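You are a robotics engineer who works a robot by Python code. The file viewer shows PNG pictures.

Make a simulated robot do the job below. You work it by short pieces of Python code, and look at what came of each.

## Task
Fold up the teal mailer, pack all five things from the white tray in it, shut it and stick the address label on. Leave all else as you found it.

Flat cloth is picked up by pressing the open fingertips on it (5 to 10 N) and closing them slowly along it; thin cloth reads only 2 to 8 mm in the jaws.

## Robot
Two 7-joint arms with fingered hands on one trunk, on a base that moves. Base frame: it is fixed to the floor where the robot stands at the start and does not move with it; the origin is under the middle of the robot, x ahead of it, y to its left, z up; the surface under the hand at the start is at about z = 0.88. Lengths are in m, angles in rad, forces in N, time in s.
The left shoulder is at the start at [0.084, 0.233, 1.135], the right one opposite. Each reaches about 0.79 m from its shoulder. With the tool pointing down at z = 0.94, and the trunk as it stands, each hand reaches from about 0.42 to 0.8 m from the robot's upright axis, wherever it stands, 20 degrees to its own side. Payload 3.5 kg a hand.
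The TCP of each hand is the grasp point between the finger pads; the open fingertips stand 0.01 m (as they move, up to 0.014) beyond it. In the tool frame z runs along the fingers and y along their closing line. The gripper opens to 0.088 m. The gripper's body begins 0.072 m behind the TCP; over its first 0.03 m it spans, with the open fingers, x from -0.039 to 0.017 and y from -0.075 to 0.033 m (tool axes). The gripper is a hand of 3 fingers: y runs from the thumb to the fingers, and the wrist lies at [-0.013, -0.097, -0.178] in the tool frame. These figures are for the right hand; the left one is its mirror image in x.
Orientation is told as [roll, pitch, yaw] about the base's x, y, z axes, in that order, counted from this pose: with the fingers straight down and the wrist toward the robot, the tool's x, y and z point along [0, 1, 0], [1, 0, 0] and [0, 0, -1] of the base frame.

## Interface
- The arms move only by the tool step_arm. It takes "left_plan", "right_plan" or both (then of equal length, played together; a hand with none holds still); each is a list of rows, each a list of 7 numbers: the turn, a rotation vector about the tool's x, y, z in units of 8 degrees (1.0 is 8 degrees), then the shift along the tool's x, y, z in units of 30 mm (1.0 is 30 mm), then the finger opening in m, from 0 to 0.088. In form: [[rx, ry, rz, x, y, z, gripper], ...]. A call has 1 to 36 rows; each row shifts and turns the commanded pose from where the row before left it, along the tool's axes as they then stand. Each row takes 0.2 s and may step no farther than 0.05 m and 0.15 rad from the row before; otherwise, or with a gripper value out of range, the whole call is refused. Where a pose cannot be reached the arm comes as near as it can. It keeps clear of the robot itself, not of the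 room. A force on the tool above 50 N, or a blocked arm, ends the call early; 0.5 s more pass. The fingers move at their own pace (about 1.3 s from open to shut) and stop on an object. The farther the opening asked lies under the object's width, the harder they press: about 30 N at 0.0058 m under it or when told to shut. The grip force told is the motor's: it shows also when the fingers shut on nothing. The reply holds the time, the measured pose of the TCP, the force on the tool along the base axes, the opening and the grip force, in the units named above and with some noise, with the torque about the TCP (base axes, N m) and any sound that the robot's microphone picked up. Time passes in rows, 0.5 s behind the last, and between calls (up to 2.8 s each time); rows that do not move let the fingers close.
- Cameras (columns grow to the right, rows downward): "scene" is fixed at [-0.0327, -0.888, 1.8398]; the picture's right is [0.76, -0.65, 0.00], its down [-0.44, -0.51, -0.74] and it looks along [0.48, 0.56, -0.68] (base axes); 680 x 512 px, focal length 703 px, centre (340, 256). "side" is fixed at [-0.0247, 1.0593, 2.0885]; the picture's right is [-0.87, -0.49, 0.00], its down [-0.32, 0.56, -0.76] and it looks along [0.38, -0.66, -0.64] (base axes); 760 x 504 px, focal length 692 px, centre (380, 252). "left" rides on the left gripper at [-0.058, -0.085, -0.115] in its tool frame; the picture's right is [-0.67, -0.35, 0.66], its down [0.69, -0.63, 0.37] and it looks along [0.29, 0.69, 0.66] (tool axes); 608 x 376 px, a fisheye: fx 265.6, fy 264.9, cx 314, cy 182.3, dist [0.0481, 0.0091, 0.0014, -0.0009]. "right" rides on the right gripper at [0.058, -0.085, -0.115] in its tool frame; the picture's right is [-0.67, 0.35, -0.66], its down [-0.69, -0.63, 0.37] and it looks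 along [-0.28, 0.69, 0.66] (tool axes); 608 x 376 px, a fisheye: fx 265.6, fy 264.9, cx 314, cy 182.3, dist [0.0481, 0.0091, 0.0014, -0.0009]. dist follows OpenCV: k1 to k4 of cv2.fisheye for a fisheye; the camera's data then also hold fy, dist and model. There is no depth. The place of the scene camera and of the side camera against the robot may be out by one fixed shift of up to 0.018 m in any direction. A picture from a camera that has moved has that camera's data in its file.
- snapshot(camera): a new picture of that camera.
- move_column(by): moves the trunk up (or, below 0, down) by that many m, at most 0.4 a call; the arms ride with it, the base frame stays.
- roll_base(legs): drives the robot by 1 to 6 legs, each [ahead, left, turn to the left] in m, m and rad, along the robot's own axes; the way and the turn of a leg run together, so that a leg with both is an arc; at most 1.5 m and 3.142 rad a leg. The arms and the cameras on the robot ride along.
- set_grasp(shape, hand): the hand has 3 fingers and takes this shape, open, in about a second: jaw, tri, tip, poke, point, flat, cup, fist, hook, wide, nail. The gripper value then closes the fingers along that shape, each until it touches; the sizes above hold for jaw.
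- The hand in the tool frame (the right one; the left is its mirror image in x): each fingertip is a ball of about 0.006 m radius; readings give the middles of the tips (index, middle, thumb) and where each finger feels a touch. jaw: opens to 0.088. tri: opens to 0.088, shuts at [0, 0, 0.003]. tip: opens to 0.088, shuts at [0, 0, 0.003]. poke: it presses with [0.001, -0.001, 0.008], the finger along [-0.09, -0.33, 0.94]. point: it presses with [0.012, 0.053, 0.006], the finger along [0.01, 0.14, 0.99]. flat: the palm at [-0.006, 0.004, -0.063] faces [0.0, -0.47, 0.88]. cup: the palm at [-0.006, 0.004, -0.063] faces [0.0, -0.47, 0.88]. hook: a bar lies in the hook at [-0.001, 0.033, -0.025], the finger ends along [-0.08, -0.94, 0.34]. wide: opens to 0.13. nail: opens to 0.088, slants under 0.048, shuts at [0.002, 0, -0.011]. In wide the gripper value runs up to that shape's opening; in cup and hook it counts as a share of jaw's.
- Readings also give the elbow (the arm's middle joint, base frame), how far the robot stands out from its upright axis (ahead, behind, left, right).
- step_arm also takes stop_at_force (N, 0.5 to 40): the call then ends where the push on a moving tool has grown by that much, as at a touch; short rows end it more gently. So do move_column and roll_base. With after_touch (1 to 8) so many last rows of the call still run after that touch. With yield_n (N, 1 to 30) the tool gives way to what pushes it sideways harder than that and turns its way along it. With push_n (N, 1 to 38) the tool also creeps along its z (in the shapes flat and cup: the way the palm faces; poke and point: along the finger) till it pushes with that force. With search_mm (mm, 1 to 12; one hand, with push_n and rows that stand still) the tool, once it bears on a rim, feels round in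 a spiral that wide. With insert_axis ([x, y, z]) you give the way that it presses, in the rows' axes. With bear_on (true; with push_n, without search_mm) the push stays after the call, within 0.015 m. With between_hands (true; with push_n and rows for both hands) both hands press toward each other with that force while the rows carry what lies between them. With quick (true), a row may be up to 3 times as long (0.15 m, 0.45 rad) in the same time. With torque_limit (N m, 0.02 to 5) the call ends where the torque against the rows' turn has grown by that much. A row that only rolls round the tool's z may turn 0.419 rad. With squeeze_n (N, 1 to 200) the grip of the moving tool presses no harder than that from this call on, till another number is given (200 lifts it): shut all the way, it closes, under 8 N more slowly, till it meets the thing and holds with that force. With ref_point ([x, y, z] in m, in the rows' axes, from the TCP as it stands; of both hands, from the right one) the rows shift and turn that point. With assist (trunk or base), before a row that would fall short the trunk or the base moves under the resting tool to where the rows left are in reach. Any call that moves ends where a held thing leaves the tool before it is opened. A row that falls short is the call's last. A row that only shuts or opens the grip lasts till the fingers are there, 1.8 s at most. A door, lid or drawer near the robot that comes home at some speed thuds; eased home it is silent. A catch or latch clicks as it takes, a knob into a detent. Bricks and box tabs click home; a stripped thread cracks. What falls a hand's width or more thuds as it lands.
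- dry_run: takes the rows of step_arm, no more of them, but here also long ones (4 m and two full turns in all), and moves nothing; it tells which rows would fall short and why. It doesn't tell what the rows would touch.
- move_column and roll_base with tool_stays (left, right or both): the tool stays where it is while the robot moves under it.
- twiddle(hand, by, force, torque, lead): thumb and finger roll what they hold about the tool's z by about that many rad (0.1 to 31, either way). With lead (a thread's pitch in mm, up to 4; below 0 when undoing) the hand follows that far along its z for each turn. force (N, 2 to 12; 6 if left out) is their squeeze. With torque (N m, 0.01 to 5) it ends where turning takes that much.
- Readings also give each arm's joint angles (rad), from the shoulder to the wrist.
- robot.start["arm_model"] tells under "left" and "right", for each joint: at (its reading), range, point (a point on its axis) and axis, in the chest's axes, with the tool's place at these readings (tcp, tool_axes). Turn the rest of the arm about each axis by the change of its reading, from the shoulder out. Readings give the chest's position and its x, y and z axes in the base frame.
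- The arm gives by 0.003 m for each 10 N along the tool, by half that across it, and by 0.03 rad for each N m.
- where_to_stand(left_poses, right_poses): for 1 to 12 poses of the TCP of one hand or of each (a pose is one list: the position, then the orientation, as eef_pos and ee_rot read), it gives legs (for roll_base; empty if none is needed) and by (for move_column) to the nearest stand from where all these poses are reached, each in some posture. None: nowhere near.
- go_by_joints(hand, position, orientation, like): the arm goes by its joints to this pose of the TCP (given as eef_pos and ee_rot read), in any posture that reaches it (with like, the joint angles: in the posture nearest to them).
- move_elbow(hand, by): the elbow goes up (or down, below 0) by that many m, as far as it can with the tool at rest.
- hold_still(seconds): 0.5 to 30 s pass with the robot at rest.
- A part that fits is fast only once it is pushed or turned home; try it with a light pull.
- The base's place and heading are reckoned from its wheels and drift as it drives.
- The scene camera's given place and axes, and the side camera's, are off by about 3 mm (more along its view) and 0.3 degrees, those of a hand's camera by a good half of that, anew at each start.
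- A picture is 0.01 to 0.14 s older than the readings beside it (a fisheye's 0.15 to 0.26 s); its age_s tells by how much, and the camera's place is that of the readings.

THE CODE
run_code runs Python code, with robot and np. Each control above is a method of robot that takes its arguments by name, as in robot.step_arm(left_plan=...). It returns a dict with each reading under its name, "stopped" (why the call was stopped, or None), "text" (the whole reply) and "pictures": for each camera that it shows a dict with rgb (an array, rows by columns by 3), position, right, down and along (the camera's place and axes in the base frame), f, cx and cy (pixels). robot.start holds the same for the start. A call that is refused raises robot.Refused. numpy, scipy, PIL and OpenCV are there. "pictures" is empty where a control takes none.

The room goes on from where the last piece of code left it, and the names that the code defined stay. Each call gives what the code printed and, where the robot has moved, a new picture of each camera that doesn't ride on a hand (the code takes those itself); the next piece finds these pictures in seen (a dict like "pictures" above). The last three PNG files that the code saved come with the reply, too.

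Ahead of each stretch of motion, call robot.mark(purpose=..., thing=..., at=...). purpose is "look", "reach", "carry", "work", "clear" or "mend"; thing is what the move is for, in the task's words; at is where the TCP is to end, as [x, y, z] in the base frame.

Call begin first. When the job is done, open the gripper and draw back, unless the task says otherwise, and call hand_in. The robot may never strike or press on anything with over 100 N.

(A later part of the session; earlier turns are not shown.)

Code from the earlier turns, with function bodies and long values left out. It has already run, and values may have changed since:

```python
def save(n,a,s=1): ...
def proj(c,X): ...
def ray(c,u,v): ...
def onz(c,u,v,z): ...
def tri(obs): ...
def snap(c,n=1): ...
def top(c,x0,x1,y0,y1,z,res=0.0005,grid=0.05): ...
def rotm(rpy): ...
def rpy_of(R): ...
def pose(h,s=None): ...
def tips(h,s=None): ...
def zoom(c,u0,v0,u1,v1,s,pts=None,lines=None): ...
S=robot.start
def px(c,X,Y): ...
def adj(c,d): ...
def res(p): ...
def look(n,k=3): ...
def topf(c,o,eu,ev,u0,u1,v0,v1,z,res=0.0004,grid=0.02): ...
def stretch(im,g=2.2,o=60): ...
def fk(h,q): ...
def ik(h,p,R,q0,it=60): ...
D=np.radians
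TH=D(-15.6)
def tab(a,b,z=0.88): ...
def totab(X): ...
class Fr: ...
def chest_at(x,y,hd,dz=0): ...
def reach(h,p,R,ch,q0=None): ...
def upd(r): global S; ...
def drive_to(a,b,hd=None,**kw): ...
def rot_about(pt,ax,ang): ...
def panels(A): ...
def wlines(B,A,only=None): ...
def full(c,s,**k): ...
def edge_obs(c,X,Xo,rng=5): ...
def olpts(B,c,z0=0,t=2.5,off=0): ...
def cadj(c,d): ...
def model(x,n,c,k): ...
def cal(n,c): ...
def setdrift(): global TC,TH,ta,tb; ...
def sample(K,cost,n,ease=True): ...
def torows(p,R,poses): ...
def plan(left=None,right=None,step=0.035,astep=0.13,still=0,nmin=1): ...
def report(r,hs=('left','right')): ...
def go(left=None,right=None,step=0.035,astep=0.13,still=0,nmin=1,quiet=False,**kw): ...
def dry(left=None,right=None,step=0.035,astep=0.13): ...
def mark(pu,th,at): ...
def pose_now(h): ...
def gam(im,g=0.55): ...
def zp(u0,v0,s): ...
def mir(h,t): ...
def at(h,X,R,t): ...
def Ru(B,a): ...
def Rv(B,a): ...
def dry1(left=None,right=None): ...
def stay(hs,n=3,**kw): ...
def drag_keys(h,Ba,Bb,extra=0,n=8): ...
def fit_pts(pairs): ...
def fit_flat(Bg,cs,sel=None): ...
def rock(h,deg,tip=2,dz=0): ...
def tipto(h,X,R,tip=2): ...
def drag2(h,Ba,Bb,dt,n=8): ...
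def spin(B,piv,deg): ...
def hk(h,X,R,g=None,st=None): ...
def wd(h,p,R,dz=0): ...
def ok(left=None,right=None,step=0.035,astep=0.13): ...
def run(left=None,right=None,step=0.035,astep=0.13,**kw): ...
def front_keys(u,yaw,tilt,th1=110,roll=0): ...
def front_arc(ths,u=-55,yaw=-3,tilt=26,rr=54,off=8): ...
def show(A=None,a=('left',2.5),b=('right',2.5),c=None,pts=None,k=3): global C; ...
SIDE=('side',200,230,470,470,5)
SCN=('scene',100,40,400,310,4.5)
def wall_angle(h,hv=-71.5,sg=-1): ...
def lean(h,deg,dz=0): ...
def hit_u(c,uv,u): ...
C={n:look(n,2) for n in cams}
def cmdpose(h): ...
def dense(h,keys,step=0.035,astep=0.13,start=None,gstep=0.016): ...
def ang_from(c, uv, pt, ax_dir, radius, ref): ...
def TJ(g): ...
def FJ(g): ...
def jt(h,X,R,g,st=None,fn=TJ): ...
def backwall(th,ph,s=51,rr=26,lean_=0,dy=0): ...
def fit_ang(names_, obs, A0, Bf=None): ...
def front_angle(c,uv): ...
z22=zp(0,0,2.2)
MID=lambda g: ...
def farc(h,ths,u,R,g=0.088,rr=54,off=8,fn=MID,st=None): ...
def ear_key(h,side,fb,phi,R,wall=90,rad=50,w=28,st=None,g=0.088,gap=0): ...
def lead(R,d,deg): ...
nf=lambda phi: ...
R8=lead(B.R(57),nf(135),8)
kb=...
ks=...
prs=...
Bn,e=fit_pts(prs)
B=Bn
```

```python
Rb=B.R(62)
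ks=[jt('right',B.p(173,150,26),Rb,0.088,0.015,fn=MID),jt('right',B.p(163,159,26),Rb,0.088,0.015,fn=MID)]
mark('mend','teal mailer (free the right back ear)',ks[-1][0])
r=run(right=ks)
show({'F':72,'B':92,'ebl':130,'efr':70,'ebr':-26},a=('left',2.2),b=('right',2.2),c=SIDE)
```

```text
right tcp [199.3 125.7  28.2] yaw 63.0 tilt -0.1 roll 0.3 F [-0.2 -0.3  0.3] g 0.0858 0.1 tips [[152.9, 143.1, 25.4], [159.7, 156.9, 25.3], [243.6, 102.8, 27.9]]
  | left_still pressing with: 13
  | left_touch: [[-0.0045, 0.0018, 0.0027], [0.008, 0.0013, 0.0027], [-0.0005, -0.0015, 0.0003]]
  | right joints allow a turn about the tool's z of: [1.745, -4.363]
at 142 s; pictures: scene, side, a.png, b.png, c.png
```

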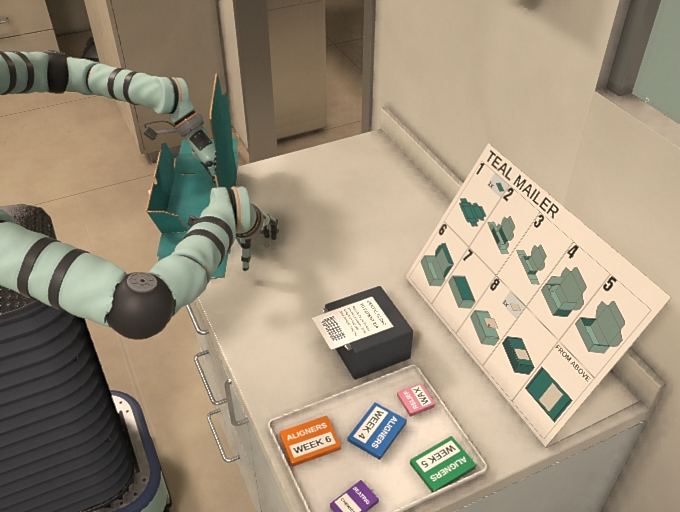

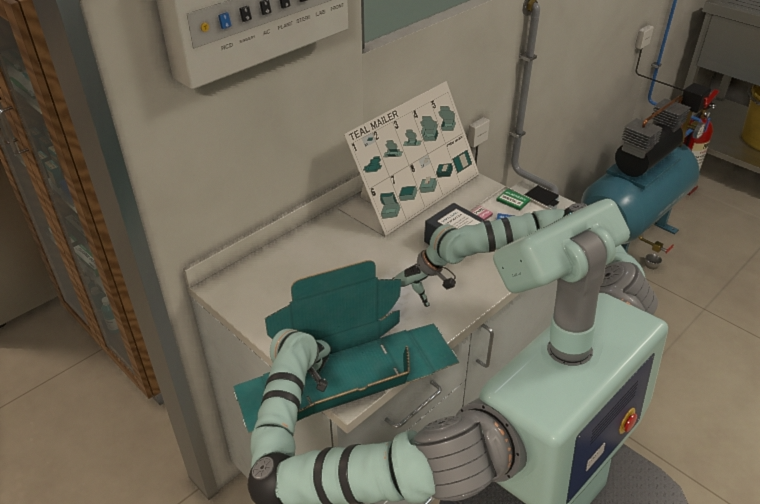

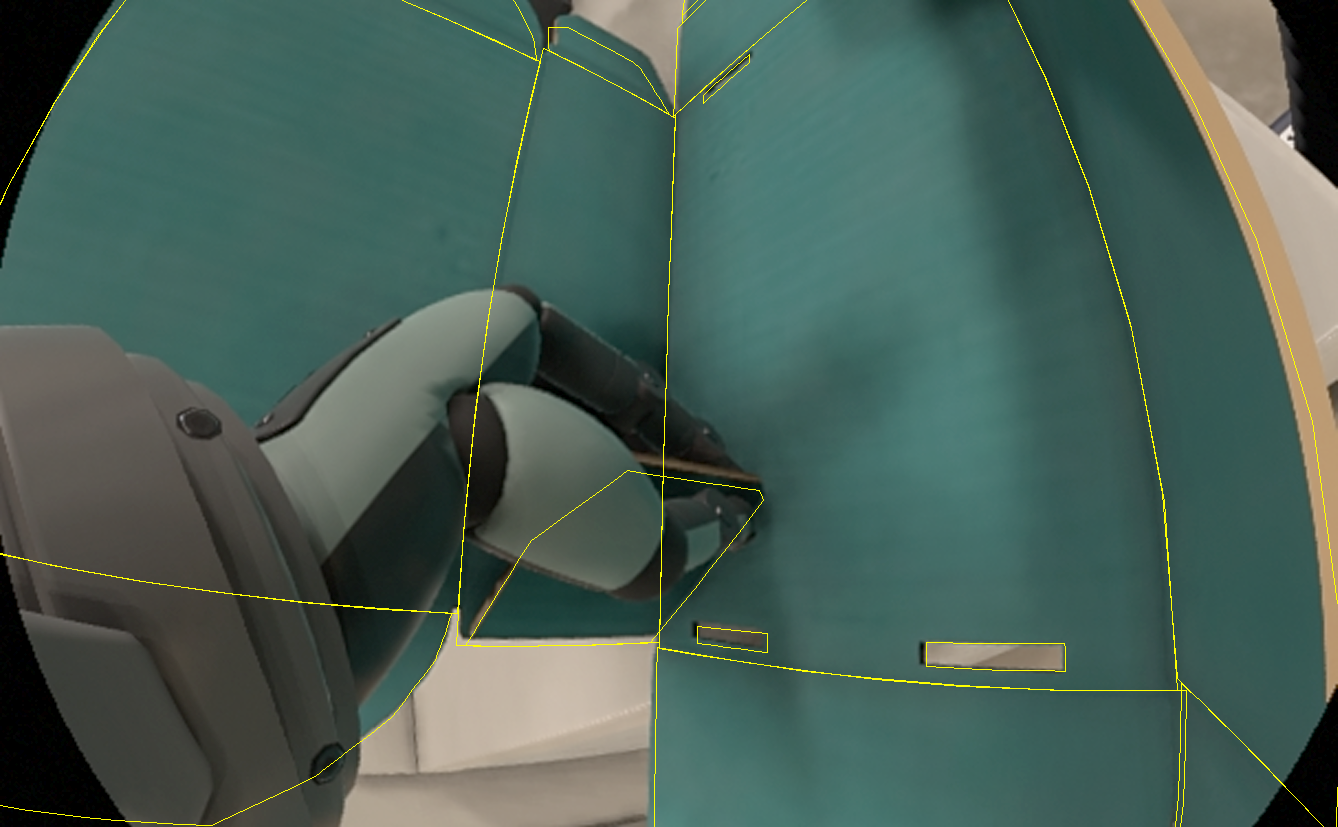

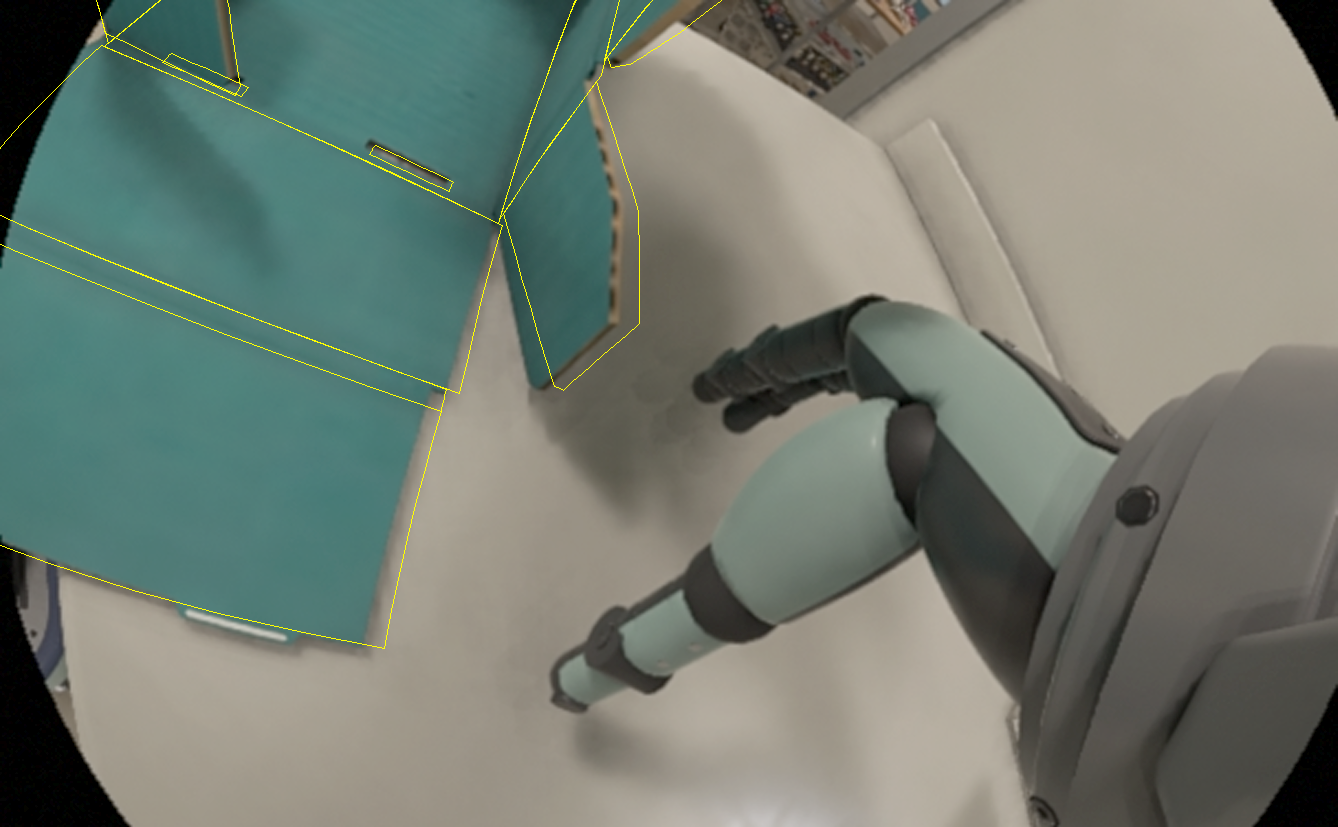

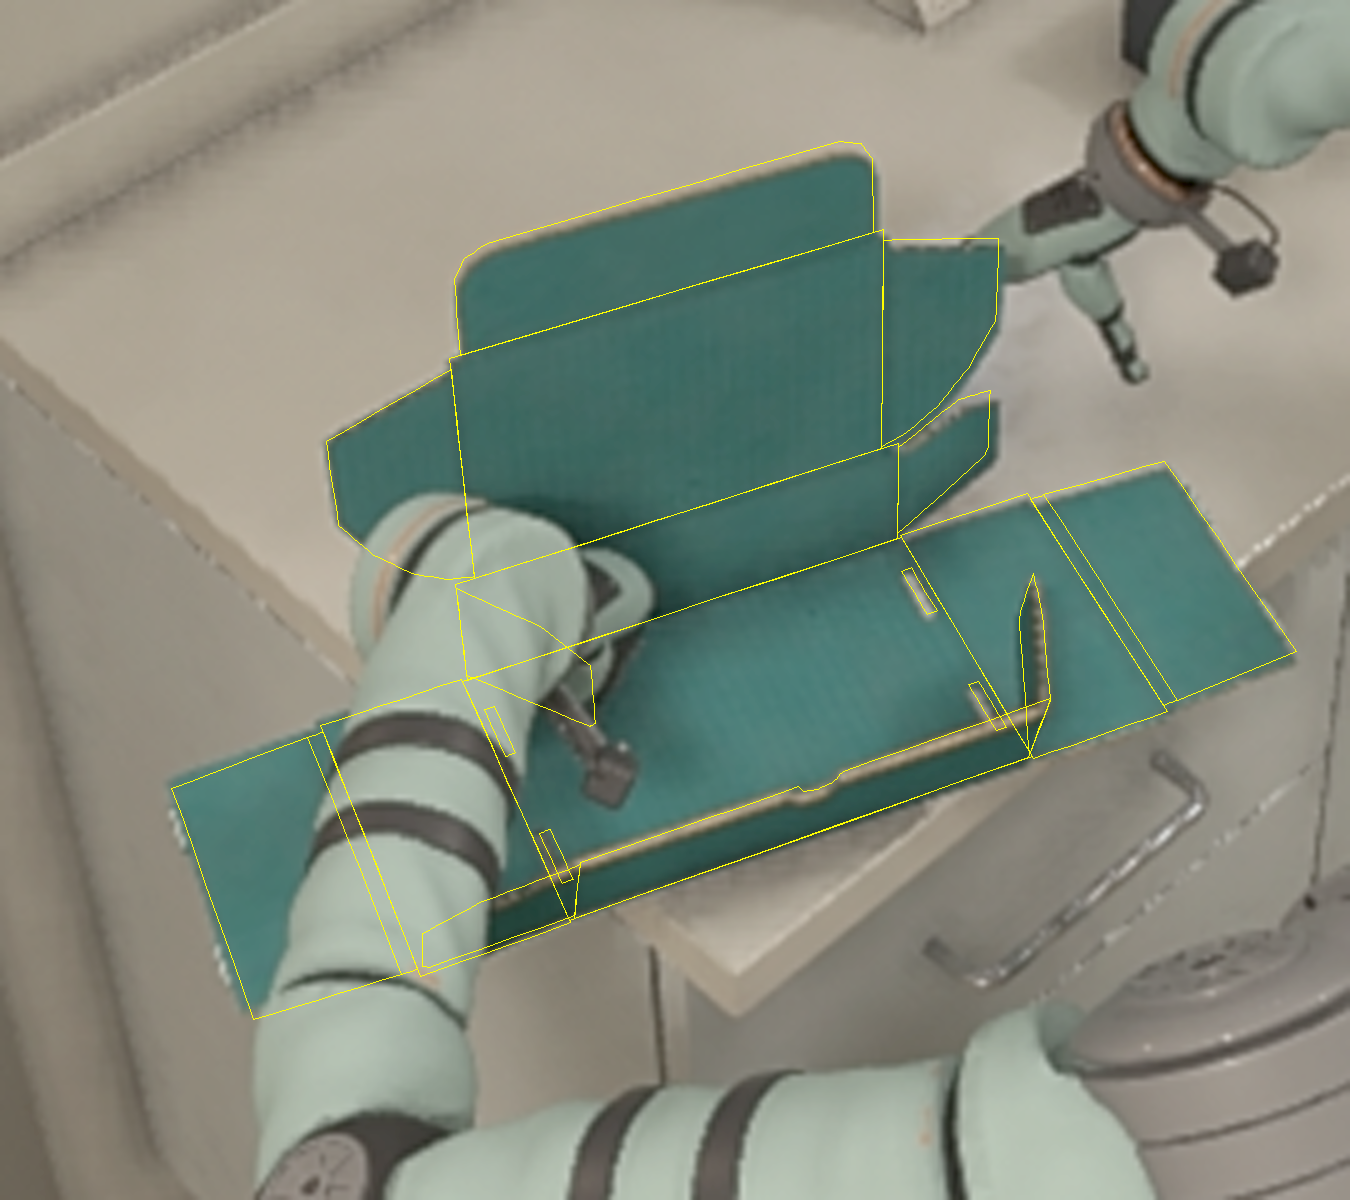

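```python
B=spin(B,B.p(-68,28,0),-0.4)
kb=[ear_key('right',1,'b',phi,B.R(yaw,tl),wall=92,rad=rad,w=w,st=st) for phi,yaw,tl,rad,w,st in [(-38,62,7,50,31,0.025),(-15,62,8,50,32,0.02),(10,61,8,50,32,0.02),(35,59,8,49,32,0.022),(60,56,8,48,32,0.022),(85,53,8,47,32,0.022),(108,50,8,47,32,0.02),(125,48,8,47,32,0.015),(138,47,8,47,32,0.01)]]
for k in kb: print(B.inv(k[0]+k[1]@MID(0)).round(0),B.inv(k[0]+k[1]@TJ(0.088)).round(0))
mark('work','teal mailer (fold the right back ear in)',kb[-1][0])
r=run(right=kb,still=2)
show({'F':72,'B':92,'ebl':132,'efr':70,'ebr':135},a=('left',2.2),b=('right',2.2),c=SIDE)
```

```text
[137. 122.  31.] [221.  67.  18.]
[152. 110.  32.] [235.  55.  17.]
[162.  89.  32.] [244.  33.  17.]
[160.  65.  32.] [241.   6.  17.]
[149.  44.  32.] [227. -19.  17.]
[130.  31.  32.] [204. -36.  17.]
[109.  27.  32.] [179. -44.  17.]
[93. 31. 32.] [160. -42.  17.]
[83. 36. 32.] [150. -39.  17.]
right tcp [114.2  -5.6  25. ] yaw 46.5 tilt 8.3 roll 0.1 F [ 3.4 -1.3 -1.5] g 0.0867 0.1 tips [[75.2, 24.0, 29.2], [85.6, 33.4, 28.6], [149.8, -39.7, 17.4]]
  | left_mean force: [4.89, 2.69, 14.73]
  | left_still pressing with: 13
  | left_touch: [[-0.0049, 0.0022, 0.003], [0.0088, -0.0012, 0.0012], [0.0001, -0.0026, 0.0008]]
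  | right_mean force: [-3.64, -2.26, -0.25]
  | right_touch: [-, [-0.0092, 0.0602, -0.0089], -]
  | right joints allow a turn about the tool's z of: [1.222, -5.061]
at 146 s; pictures: scene, side, a.png, b.png, c.png
```

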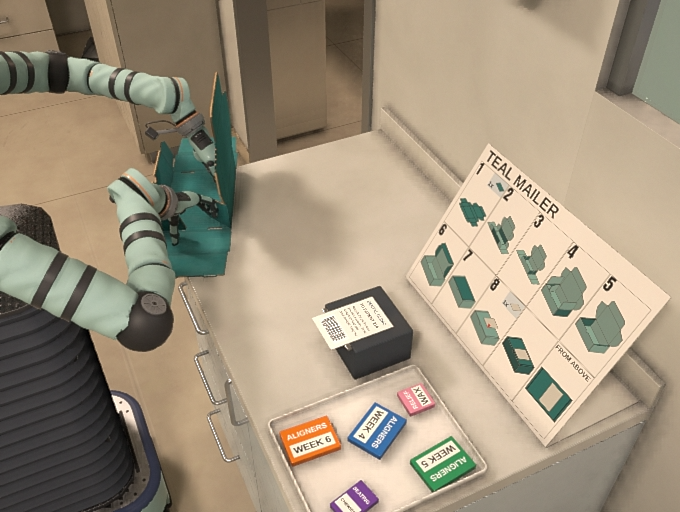

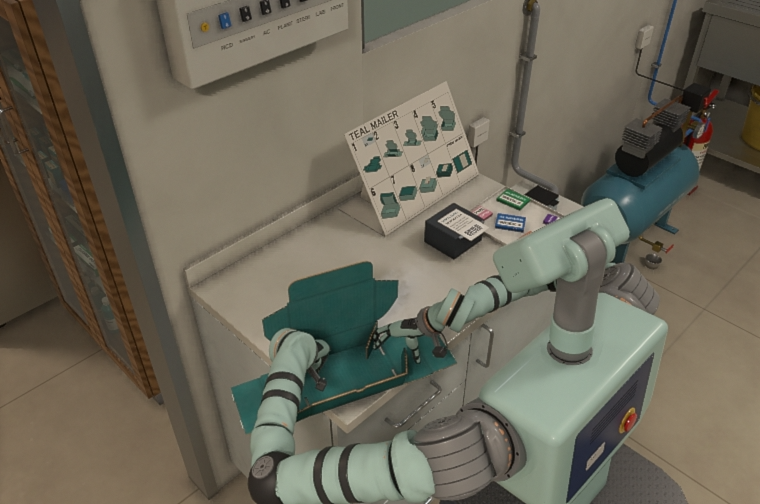

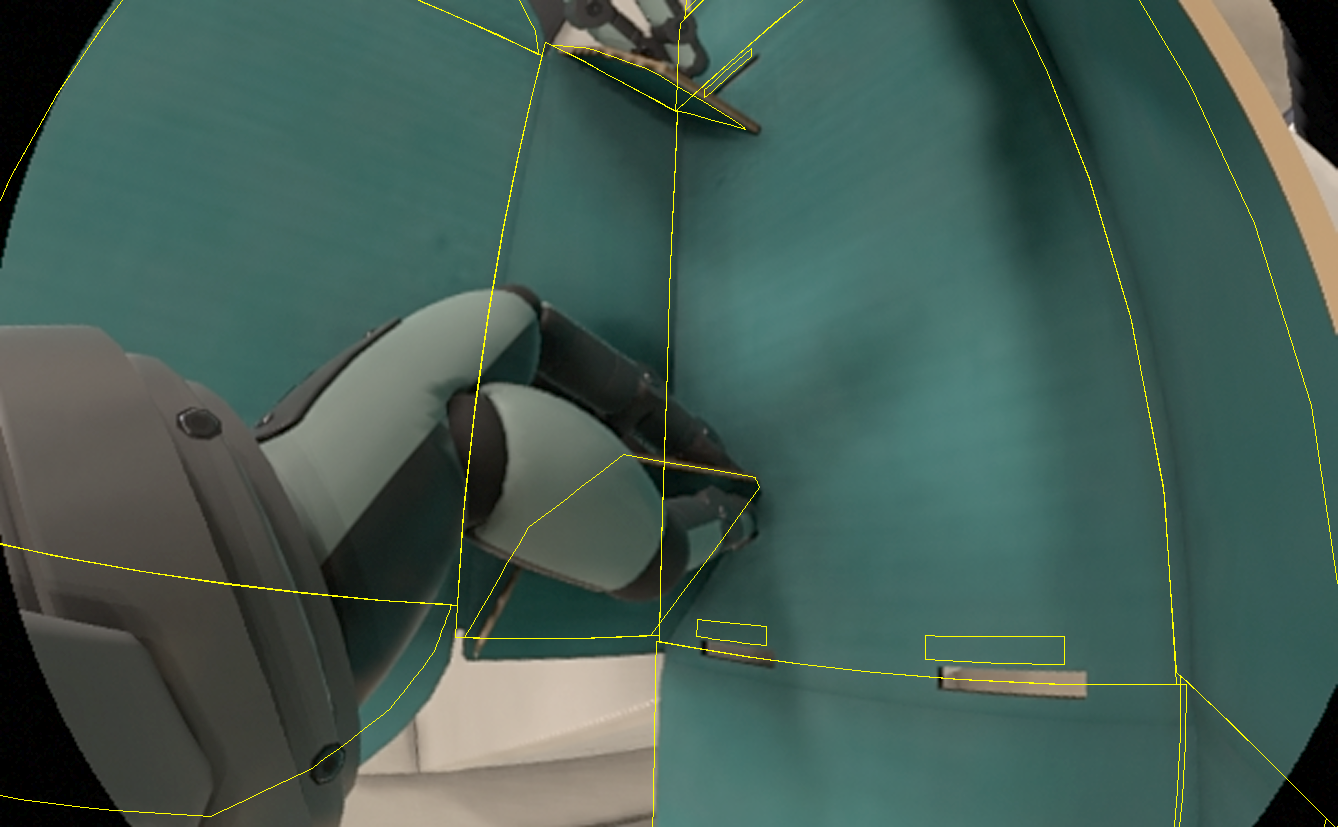

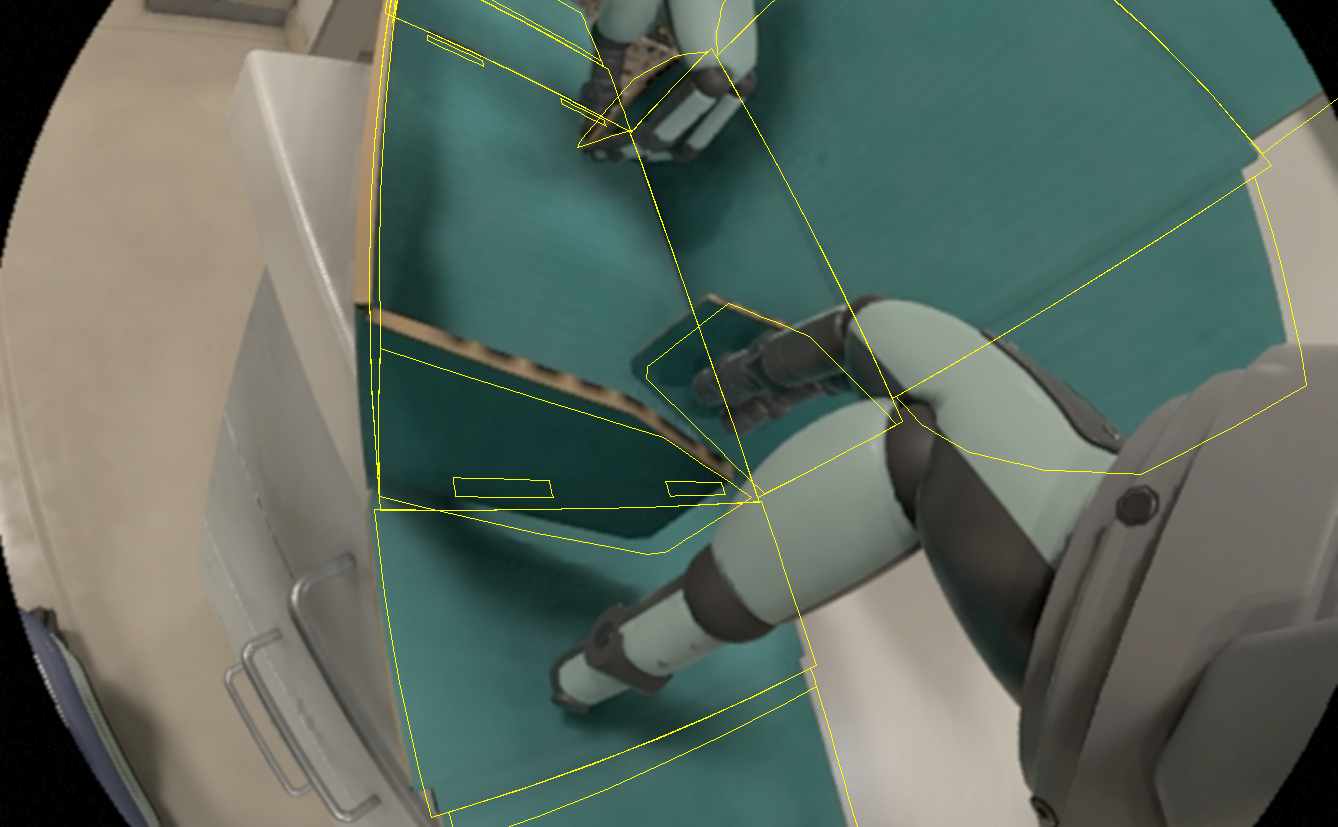

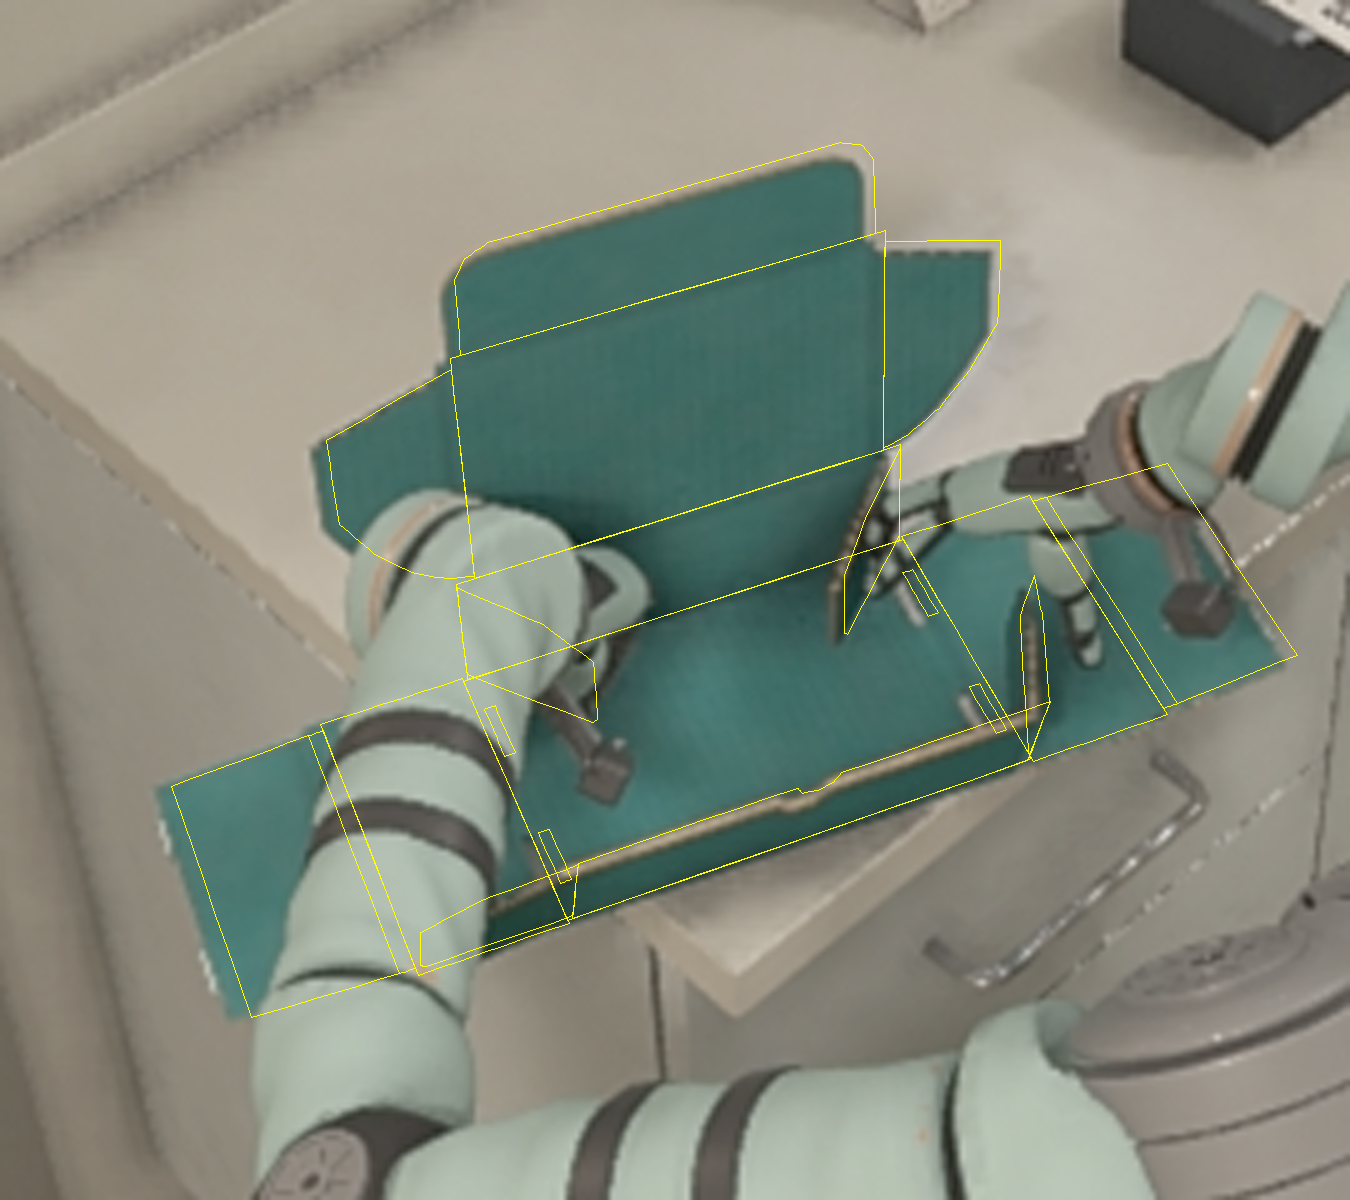

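```python
ks=[jt('right',B.p(105,30,34),B.R(52,8),0.088,0.02,fn=MID),jt('right',B.p(138,36,42),B.R(58,10),0.088,0.03,fn=MID),jt('right',B.p(175,25,70),B.R(68,16),0.075,fn=MID)]
mark('clear','teal mailer (right back ear)',ks[-1][0])
r=run(right=ks); report(S,['left'])
show({'F':72,'B':92,'ebl':132,'efr':70,'ebr':100},a=('left',2.2),b=('right',2.2),c=SIDE)
```

```text
right tcp [218.7   2.2  60.6] yaw 68.3 tilt 16.0 roll -0.1 F [-1.4 -0.2  0.9] g 0.0745 0.0 tips [[178.8, 12.4, 68.2], [182.2, 26.8, 69.5], [255.1, -11.9, 46.2]]
  | left_still pressing with: 13
  | left_touch: [[-0.005, 0.0029, 0.0028], [0.0083, -0.0007, 0.001], [0.0002, -0.0024, 0.0014]]
  | right joints allow a turn about the tool's z of: [1.396, -0.349]
left tcp [-69.5  32.   13.9] yaw -53.2 tilt 0.1 roll 13.8 F [-5.5  0.6 15.4] g 0.0032 29.8 tips [[-64.2, 31.7, 10.9], [-72.1, 40.8, 15.0], [-73.0, 27.4, 12.2]]
  | left_still pressing with: 13
  | left_touch: [[-0.005, 0.0029, 0.0028], [0.0083, -0.0007, 0.001], [0.0002, -0.0024, 0.0014]]
  | right joints allow a turn about the tool's z of: [1.396, -0.349]
at 148 s; pictures: scene, side, a.png, b.png, c.png
```

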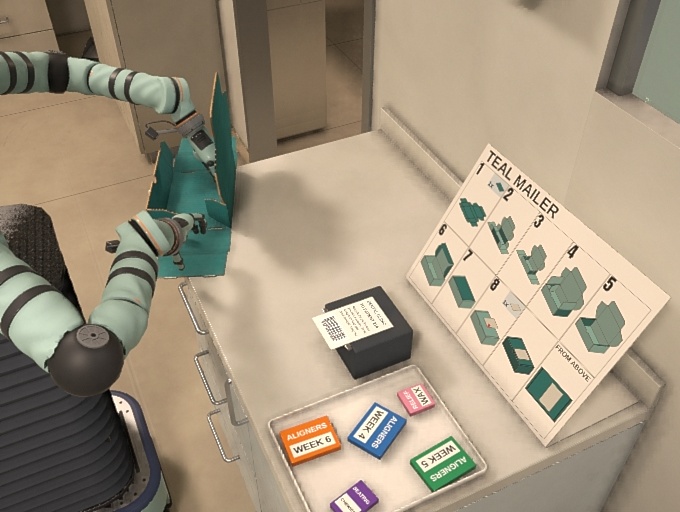

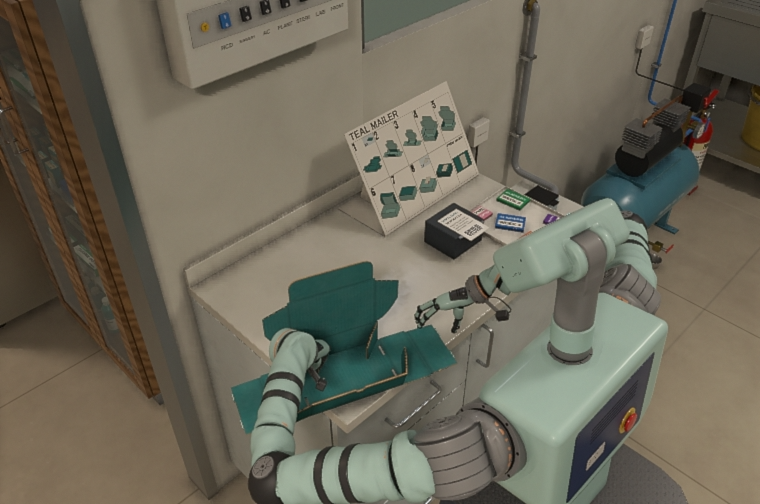

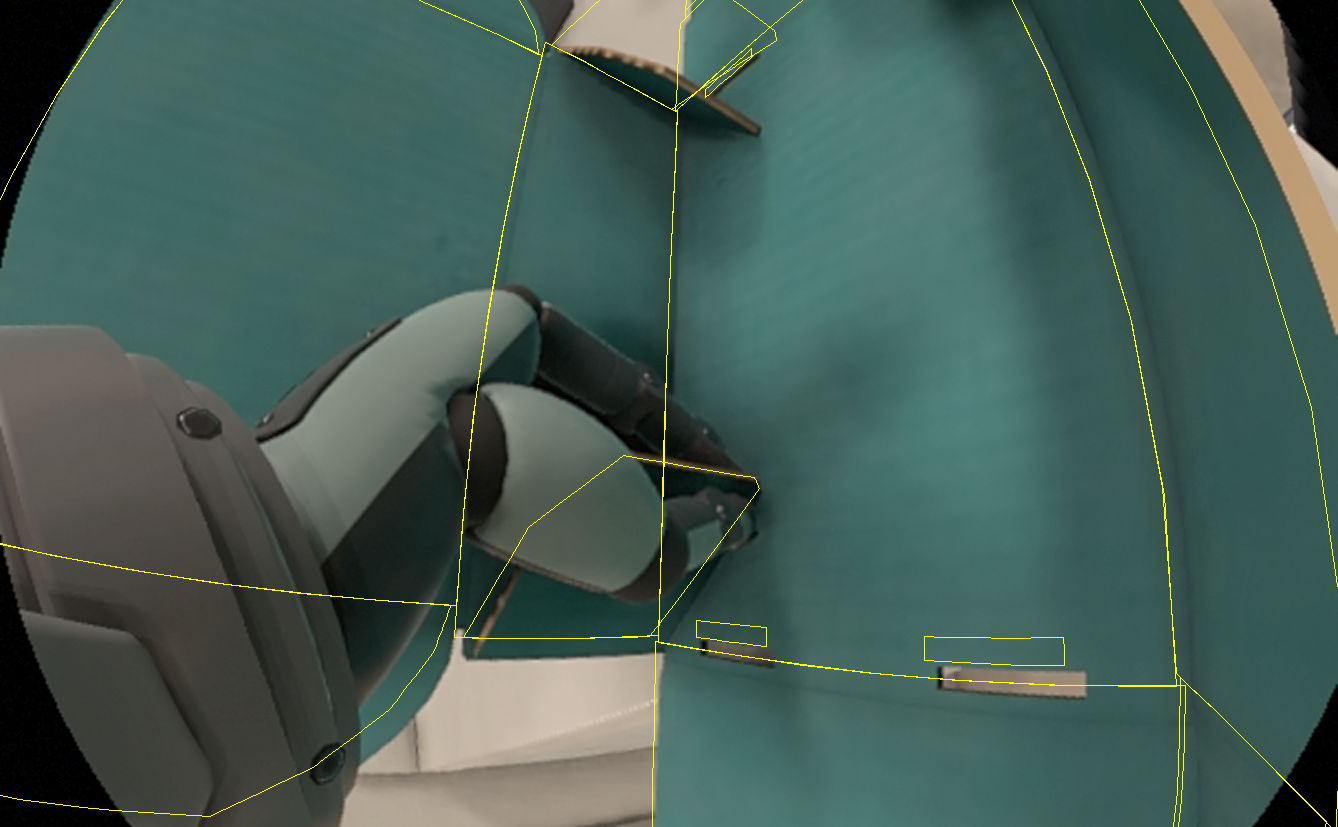

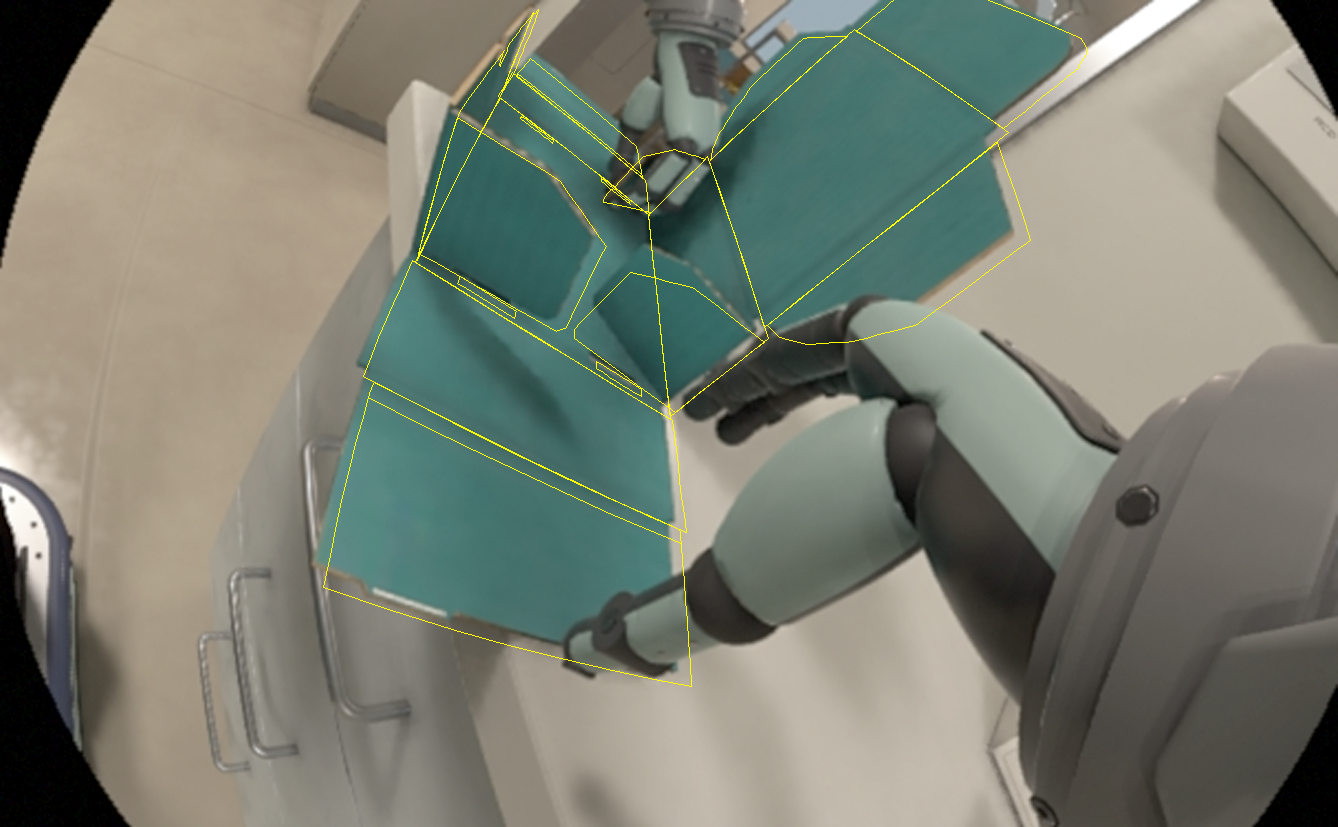

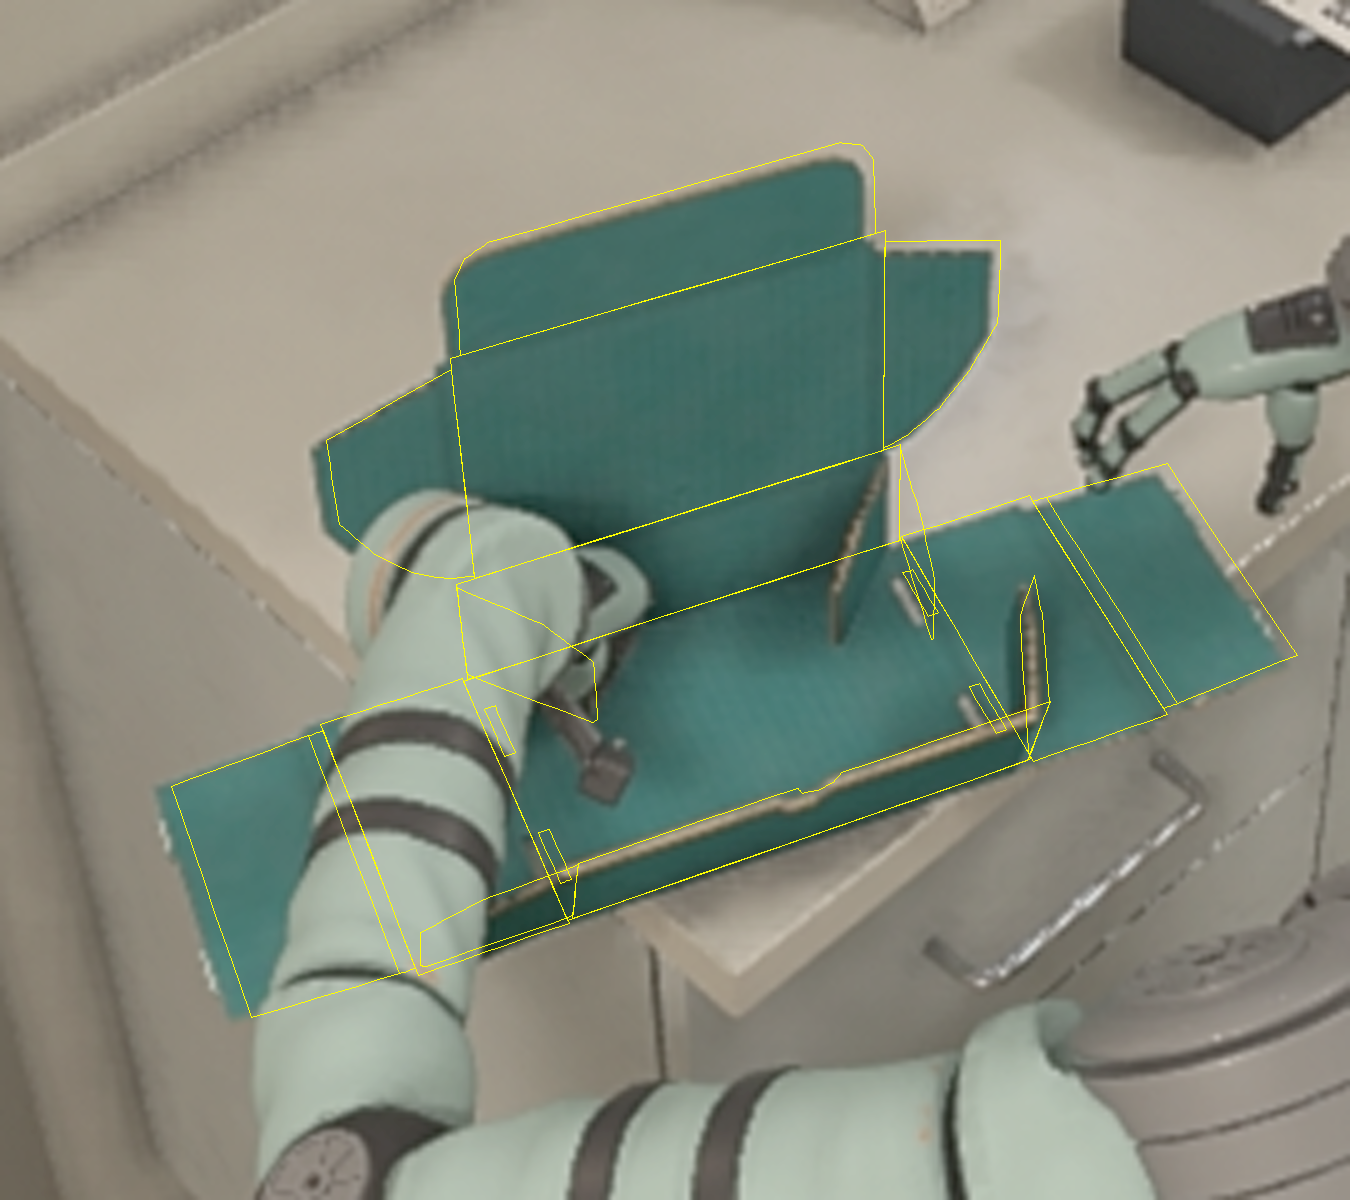

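```python
prs=[((-102,37.5),onz(C['left'],*z22(738,654),0.882)),((-102,-37.5),onz(C['left'],*z22(1013,682),0.882)),
     ((243.5,-65.5),onz(C['right'],*z22(317,561),0.883)),((174,-73),onz(C['right'],*z22(358,365),0.883)),((174,73),onz(C['right'],*z22(675,522),0.883))]
Bn,e=fit_pts(prs); print(e,totab(Bn.o),np.degrees(Bn.hd-TH))
for a_,X in prs: print(a_,Bn.inv(X).round(1))
B=Bn
def side2d(be,ta_):
    d=lambda a:np.array([np.cos(D(a)),np.sin(D(a))])
    h0=np.array([108,1.5]); h1=h0+66*d(be); h2=h1+7*d(be+ta_/2); return h0,h1,h2,d(be),d(be+ta_)
def on_inner(be,ta_,r,off=8):
    h0,h1,h2,e1,e2=side2d(be,ta_); return h2+r*e2+off*np.array([e2[1],-e2[0]])
def on_outer(be,r,off=8):
    h0,h1,h2,e1,e2=side2d(be,0); return h0+r*e1+off*np.array([e1[1],-e1[0]])
def sk(h,uw,v,yaw,tilt,g,st=None,fn=TJ):
    s=1 if h=='right' else -1
    return jt(h,B.p(s*uw[0],v,uw[1]),B.R(s*yaw,tilt),g,st,fn=fn)
for bt in [(0,0),(12,10),(23,20),(35,30),(46,40),(61,60),(66,80),(66,92)]: print(bt,on_inner(*bt,48).round(0))
for q in [(262,-50,-14),(230,-50,-14),(225,-50,0)]: print(totab(B.p(*q)))
YR=86
k0=[sk('right',(272,25),-42,80,32,0.055),sk('right',(262,-13),-50,YR,40,0.05,0.025),sk('right',(230,-13),-50,YR,40,0.05,0.018)]
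k1=[sk('right',on_inner(*bt,48),v,YR,tl,g,0.018) for bt,v,tl,g in [((5,4),-50,40,0.05),((14,12),-49,40,0.05),((24,20),-47,40,0.05),((35,30),-44,40,0.05),((46,40),-40,41,0.053),((54,50),-36,42,0.056),((61,60),-33,43,0.06)]]
k2=[sk('right',on_inner(*bt,48),v,YR,tl,0.06,0.018) for bt,v,tl in [((64,70),-30,45),((66,80),-28,47),((66,92),-26,50)]]
k3=[sk('right',q,-25,YR,tl,0.06,0.015) for q,tl in [((112,92),56),((126,81),61),((128,66),62),((125,54),62),((116,54),58)]]
print(ok(right=k0+k1)); dry1(right=k0+k1+k2+k3)
```

```text
0.0028165235800771127 [0.0852 0.0947 0.88  ] -21.411363296687536
(-102, 37.5) [-103.1   38.2    2. ]
(-102, -37.5) [-103.2  -38.2    2. ]
(243.5, -65.5) [242.4 -64.6   3. ]
(174, -73) [175.7 -71.6   3. ]
(174, 73) [175.7  70.8   3. ]
(0, 0) [229.  -6.]
(12, 10) [227.  28.]
(23, 20) [215.  58.]
(35, 30) [194.  85.]
(46, 40) [168. 103.]
(61, 60) [122. 111.]
(66, 80) [ 98. 102.]
(66, 92) [91. 94.]
[ 0.3109 -0.0475  0.866 ]
[ 0.2811 -0.0358  0.866 ]
[ 0.2764 -0.034   0.88  ]
True
every row is in reach
right fingertips at the last pose, as now bent (base frame): [[0.471, 0.191, 0.999], [0.482, 0.183, 1.002], [0.445, 0.155, 0.93]]
at 148 s; pictures: scene, side
```

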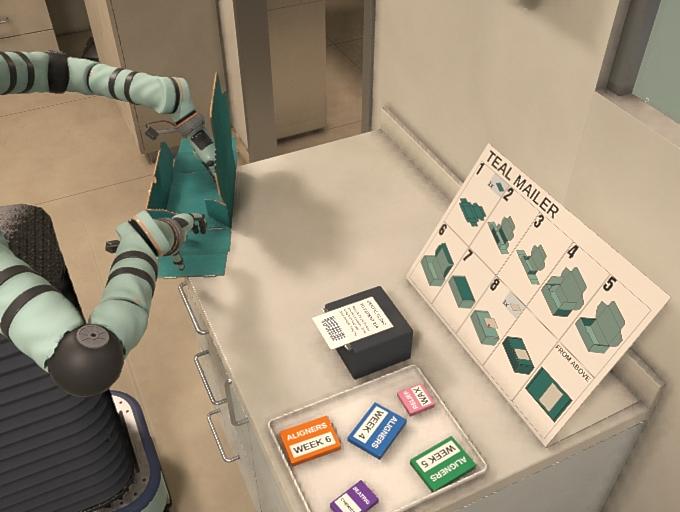

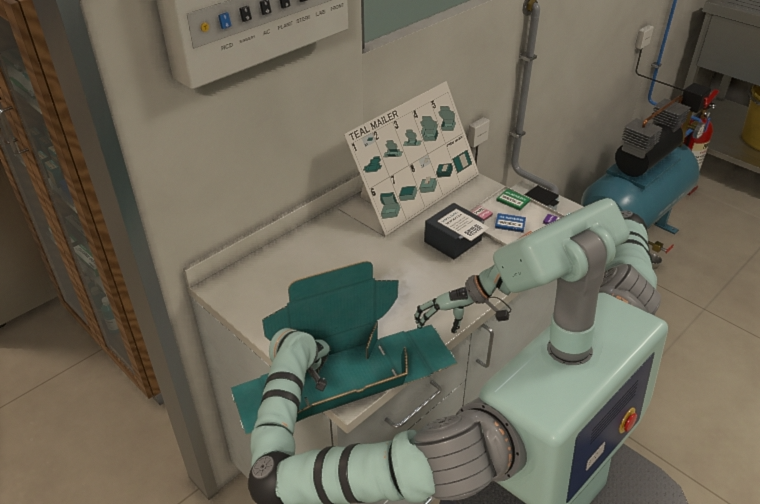

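```python
mark('reach','teal mailer (right side wall)',k0[-1][0])
r=run(right=k0)
show({'F':72,'B':92,'ebl':132,'efr':70,'ebr':130},a=('scene',120,130,300,320,6),b=('right',2.2),c=SIDE)
```

```text
right tcp [207.3 -49.7   8.7] yaw 85.8 tilt 39.8 roll 0.3 F [ 1.3 -0.2 -0.5] g 0.0464 0.0 tips [[182.8, -53.0, 25.3], [183.0, -39.0, 26.3], [228.0, -51.2, -13.1]]
  | left_still pressing with: 13
  | left_touch: [[-0.0055, 0.0011, 0.0027], [0.0097, -0.0008, 0.0015], [-0.0002, -0.0013, 0.0012]]
  | right joints allow a turn about the tool's z of: [1.745, -3.84]
at 150 s; pictures: scene, side, a.png, b.png, c.png
```

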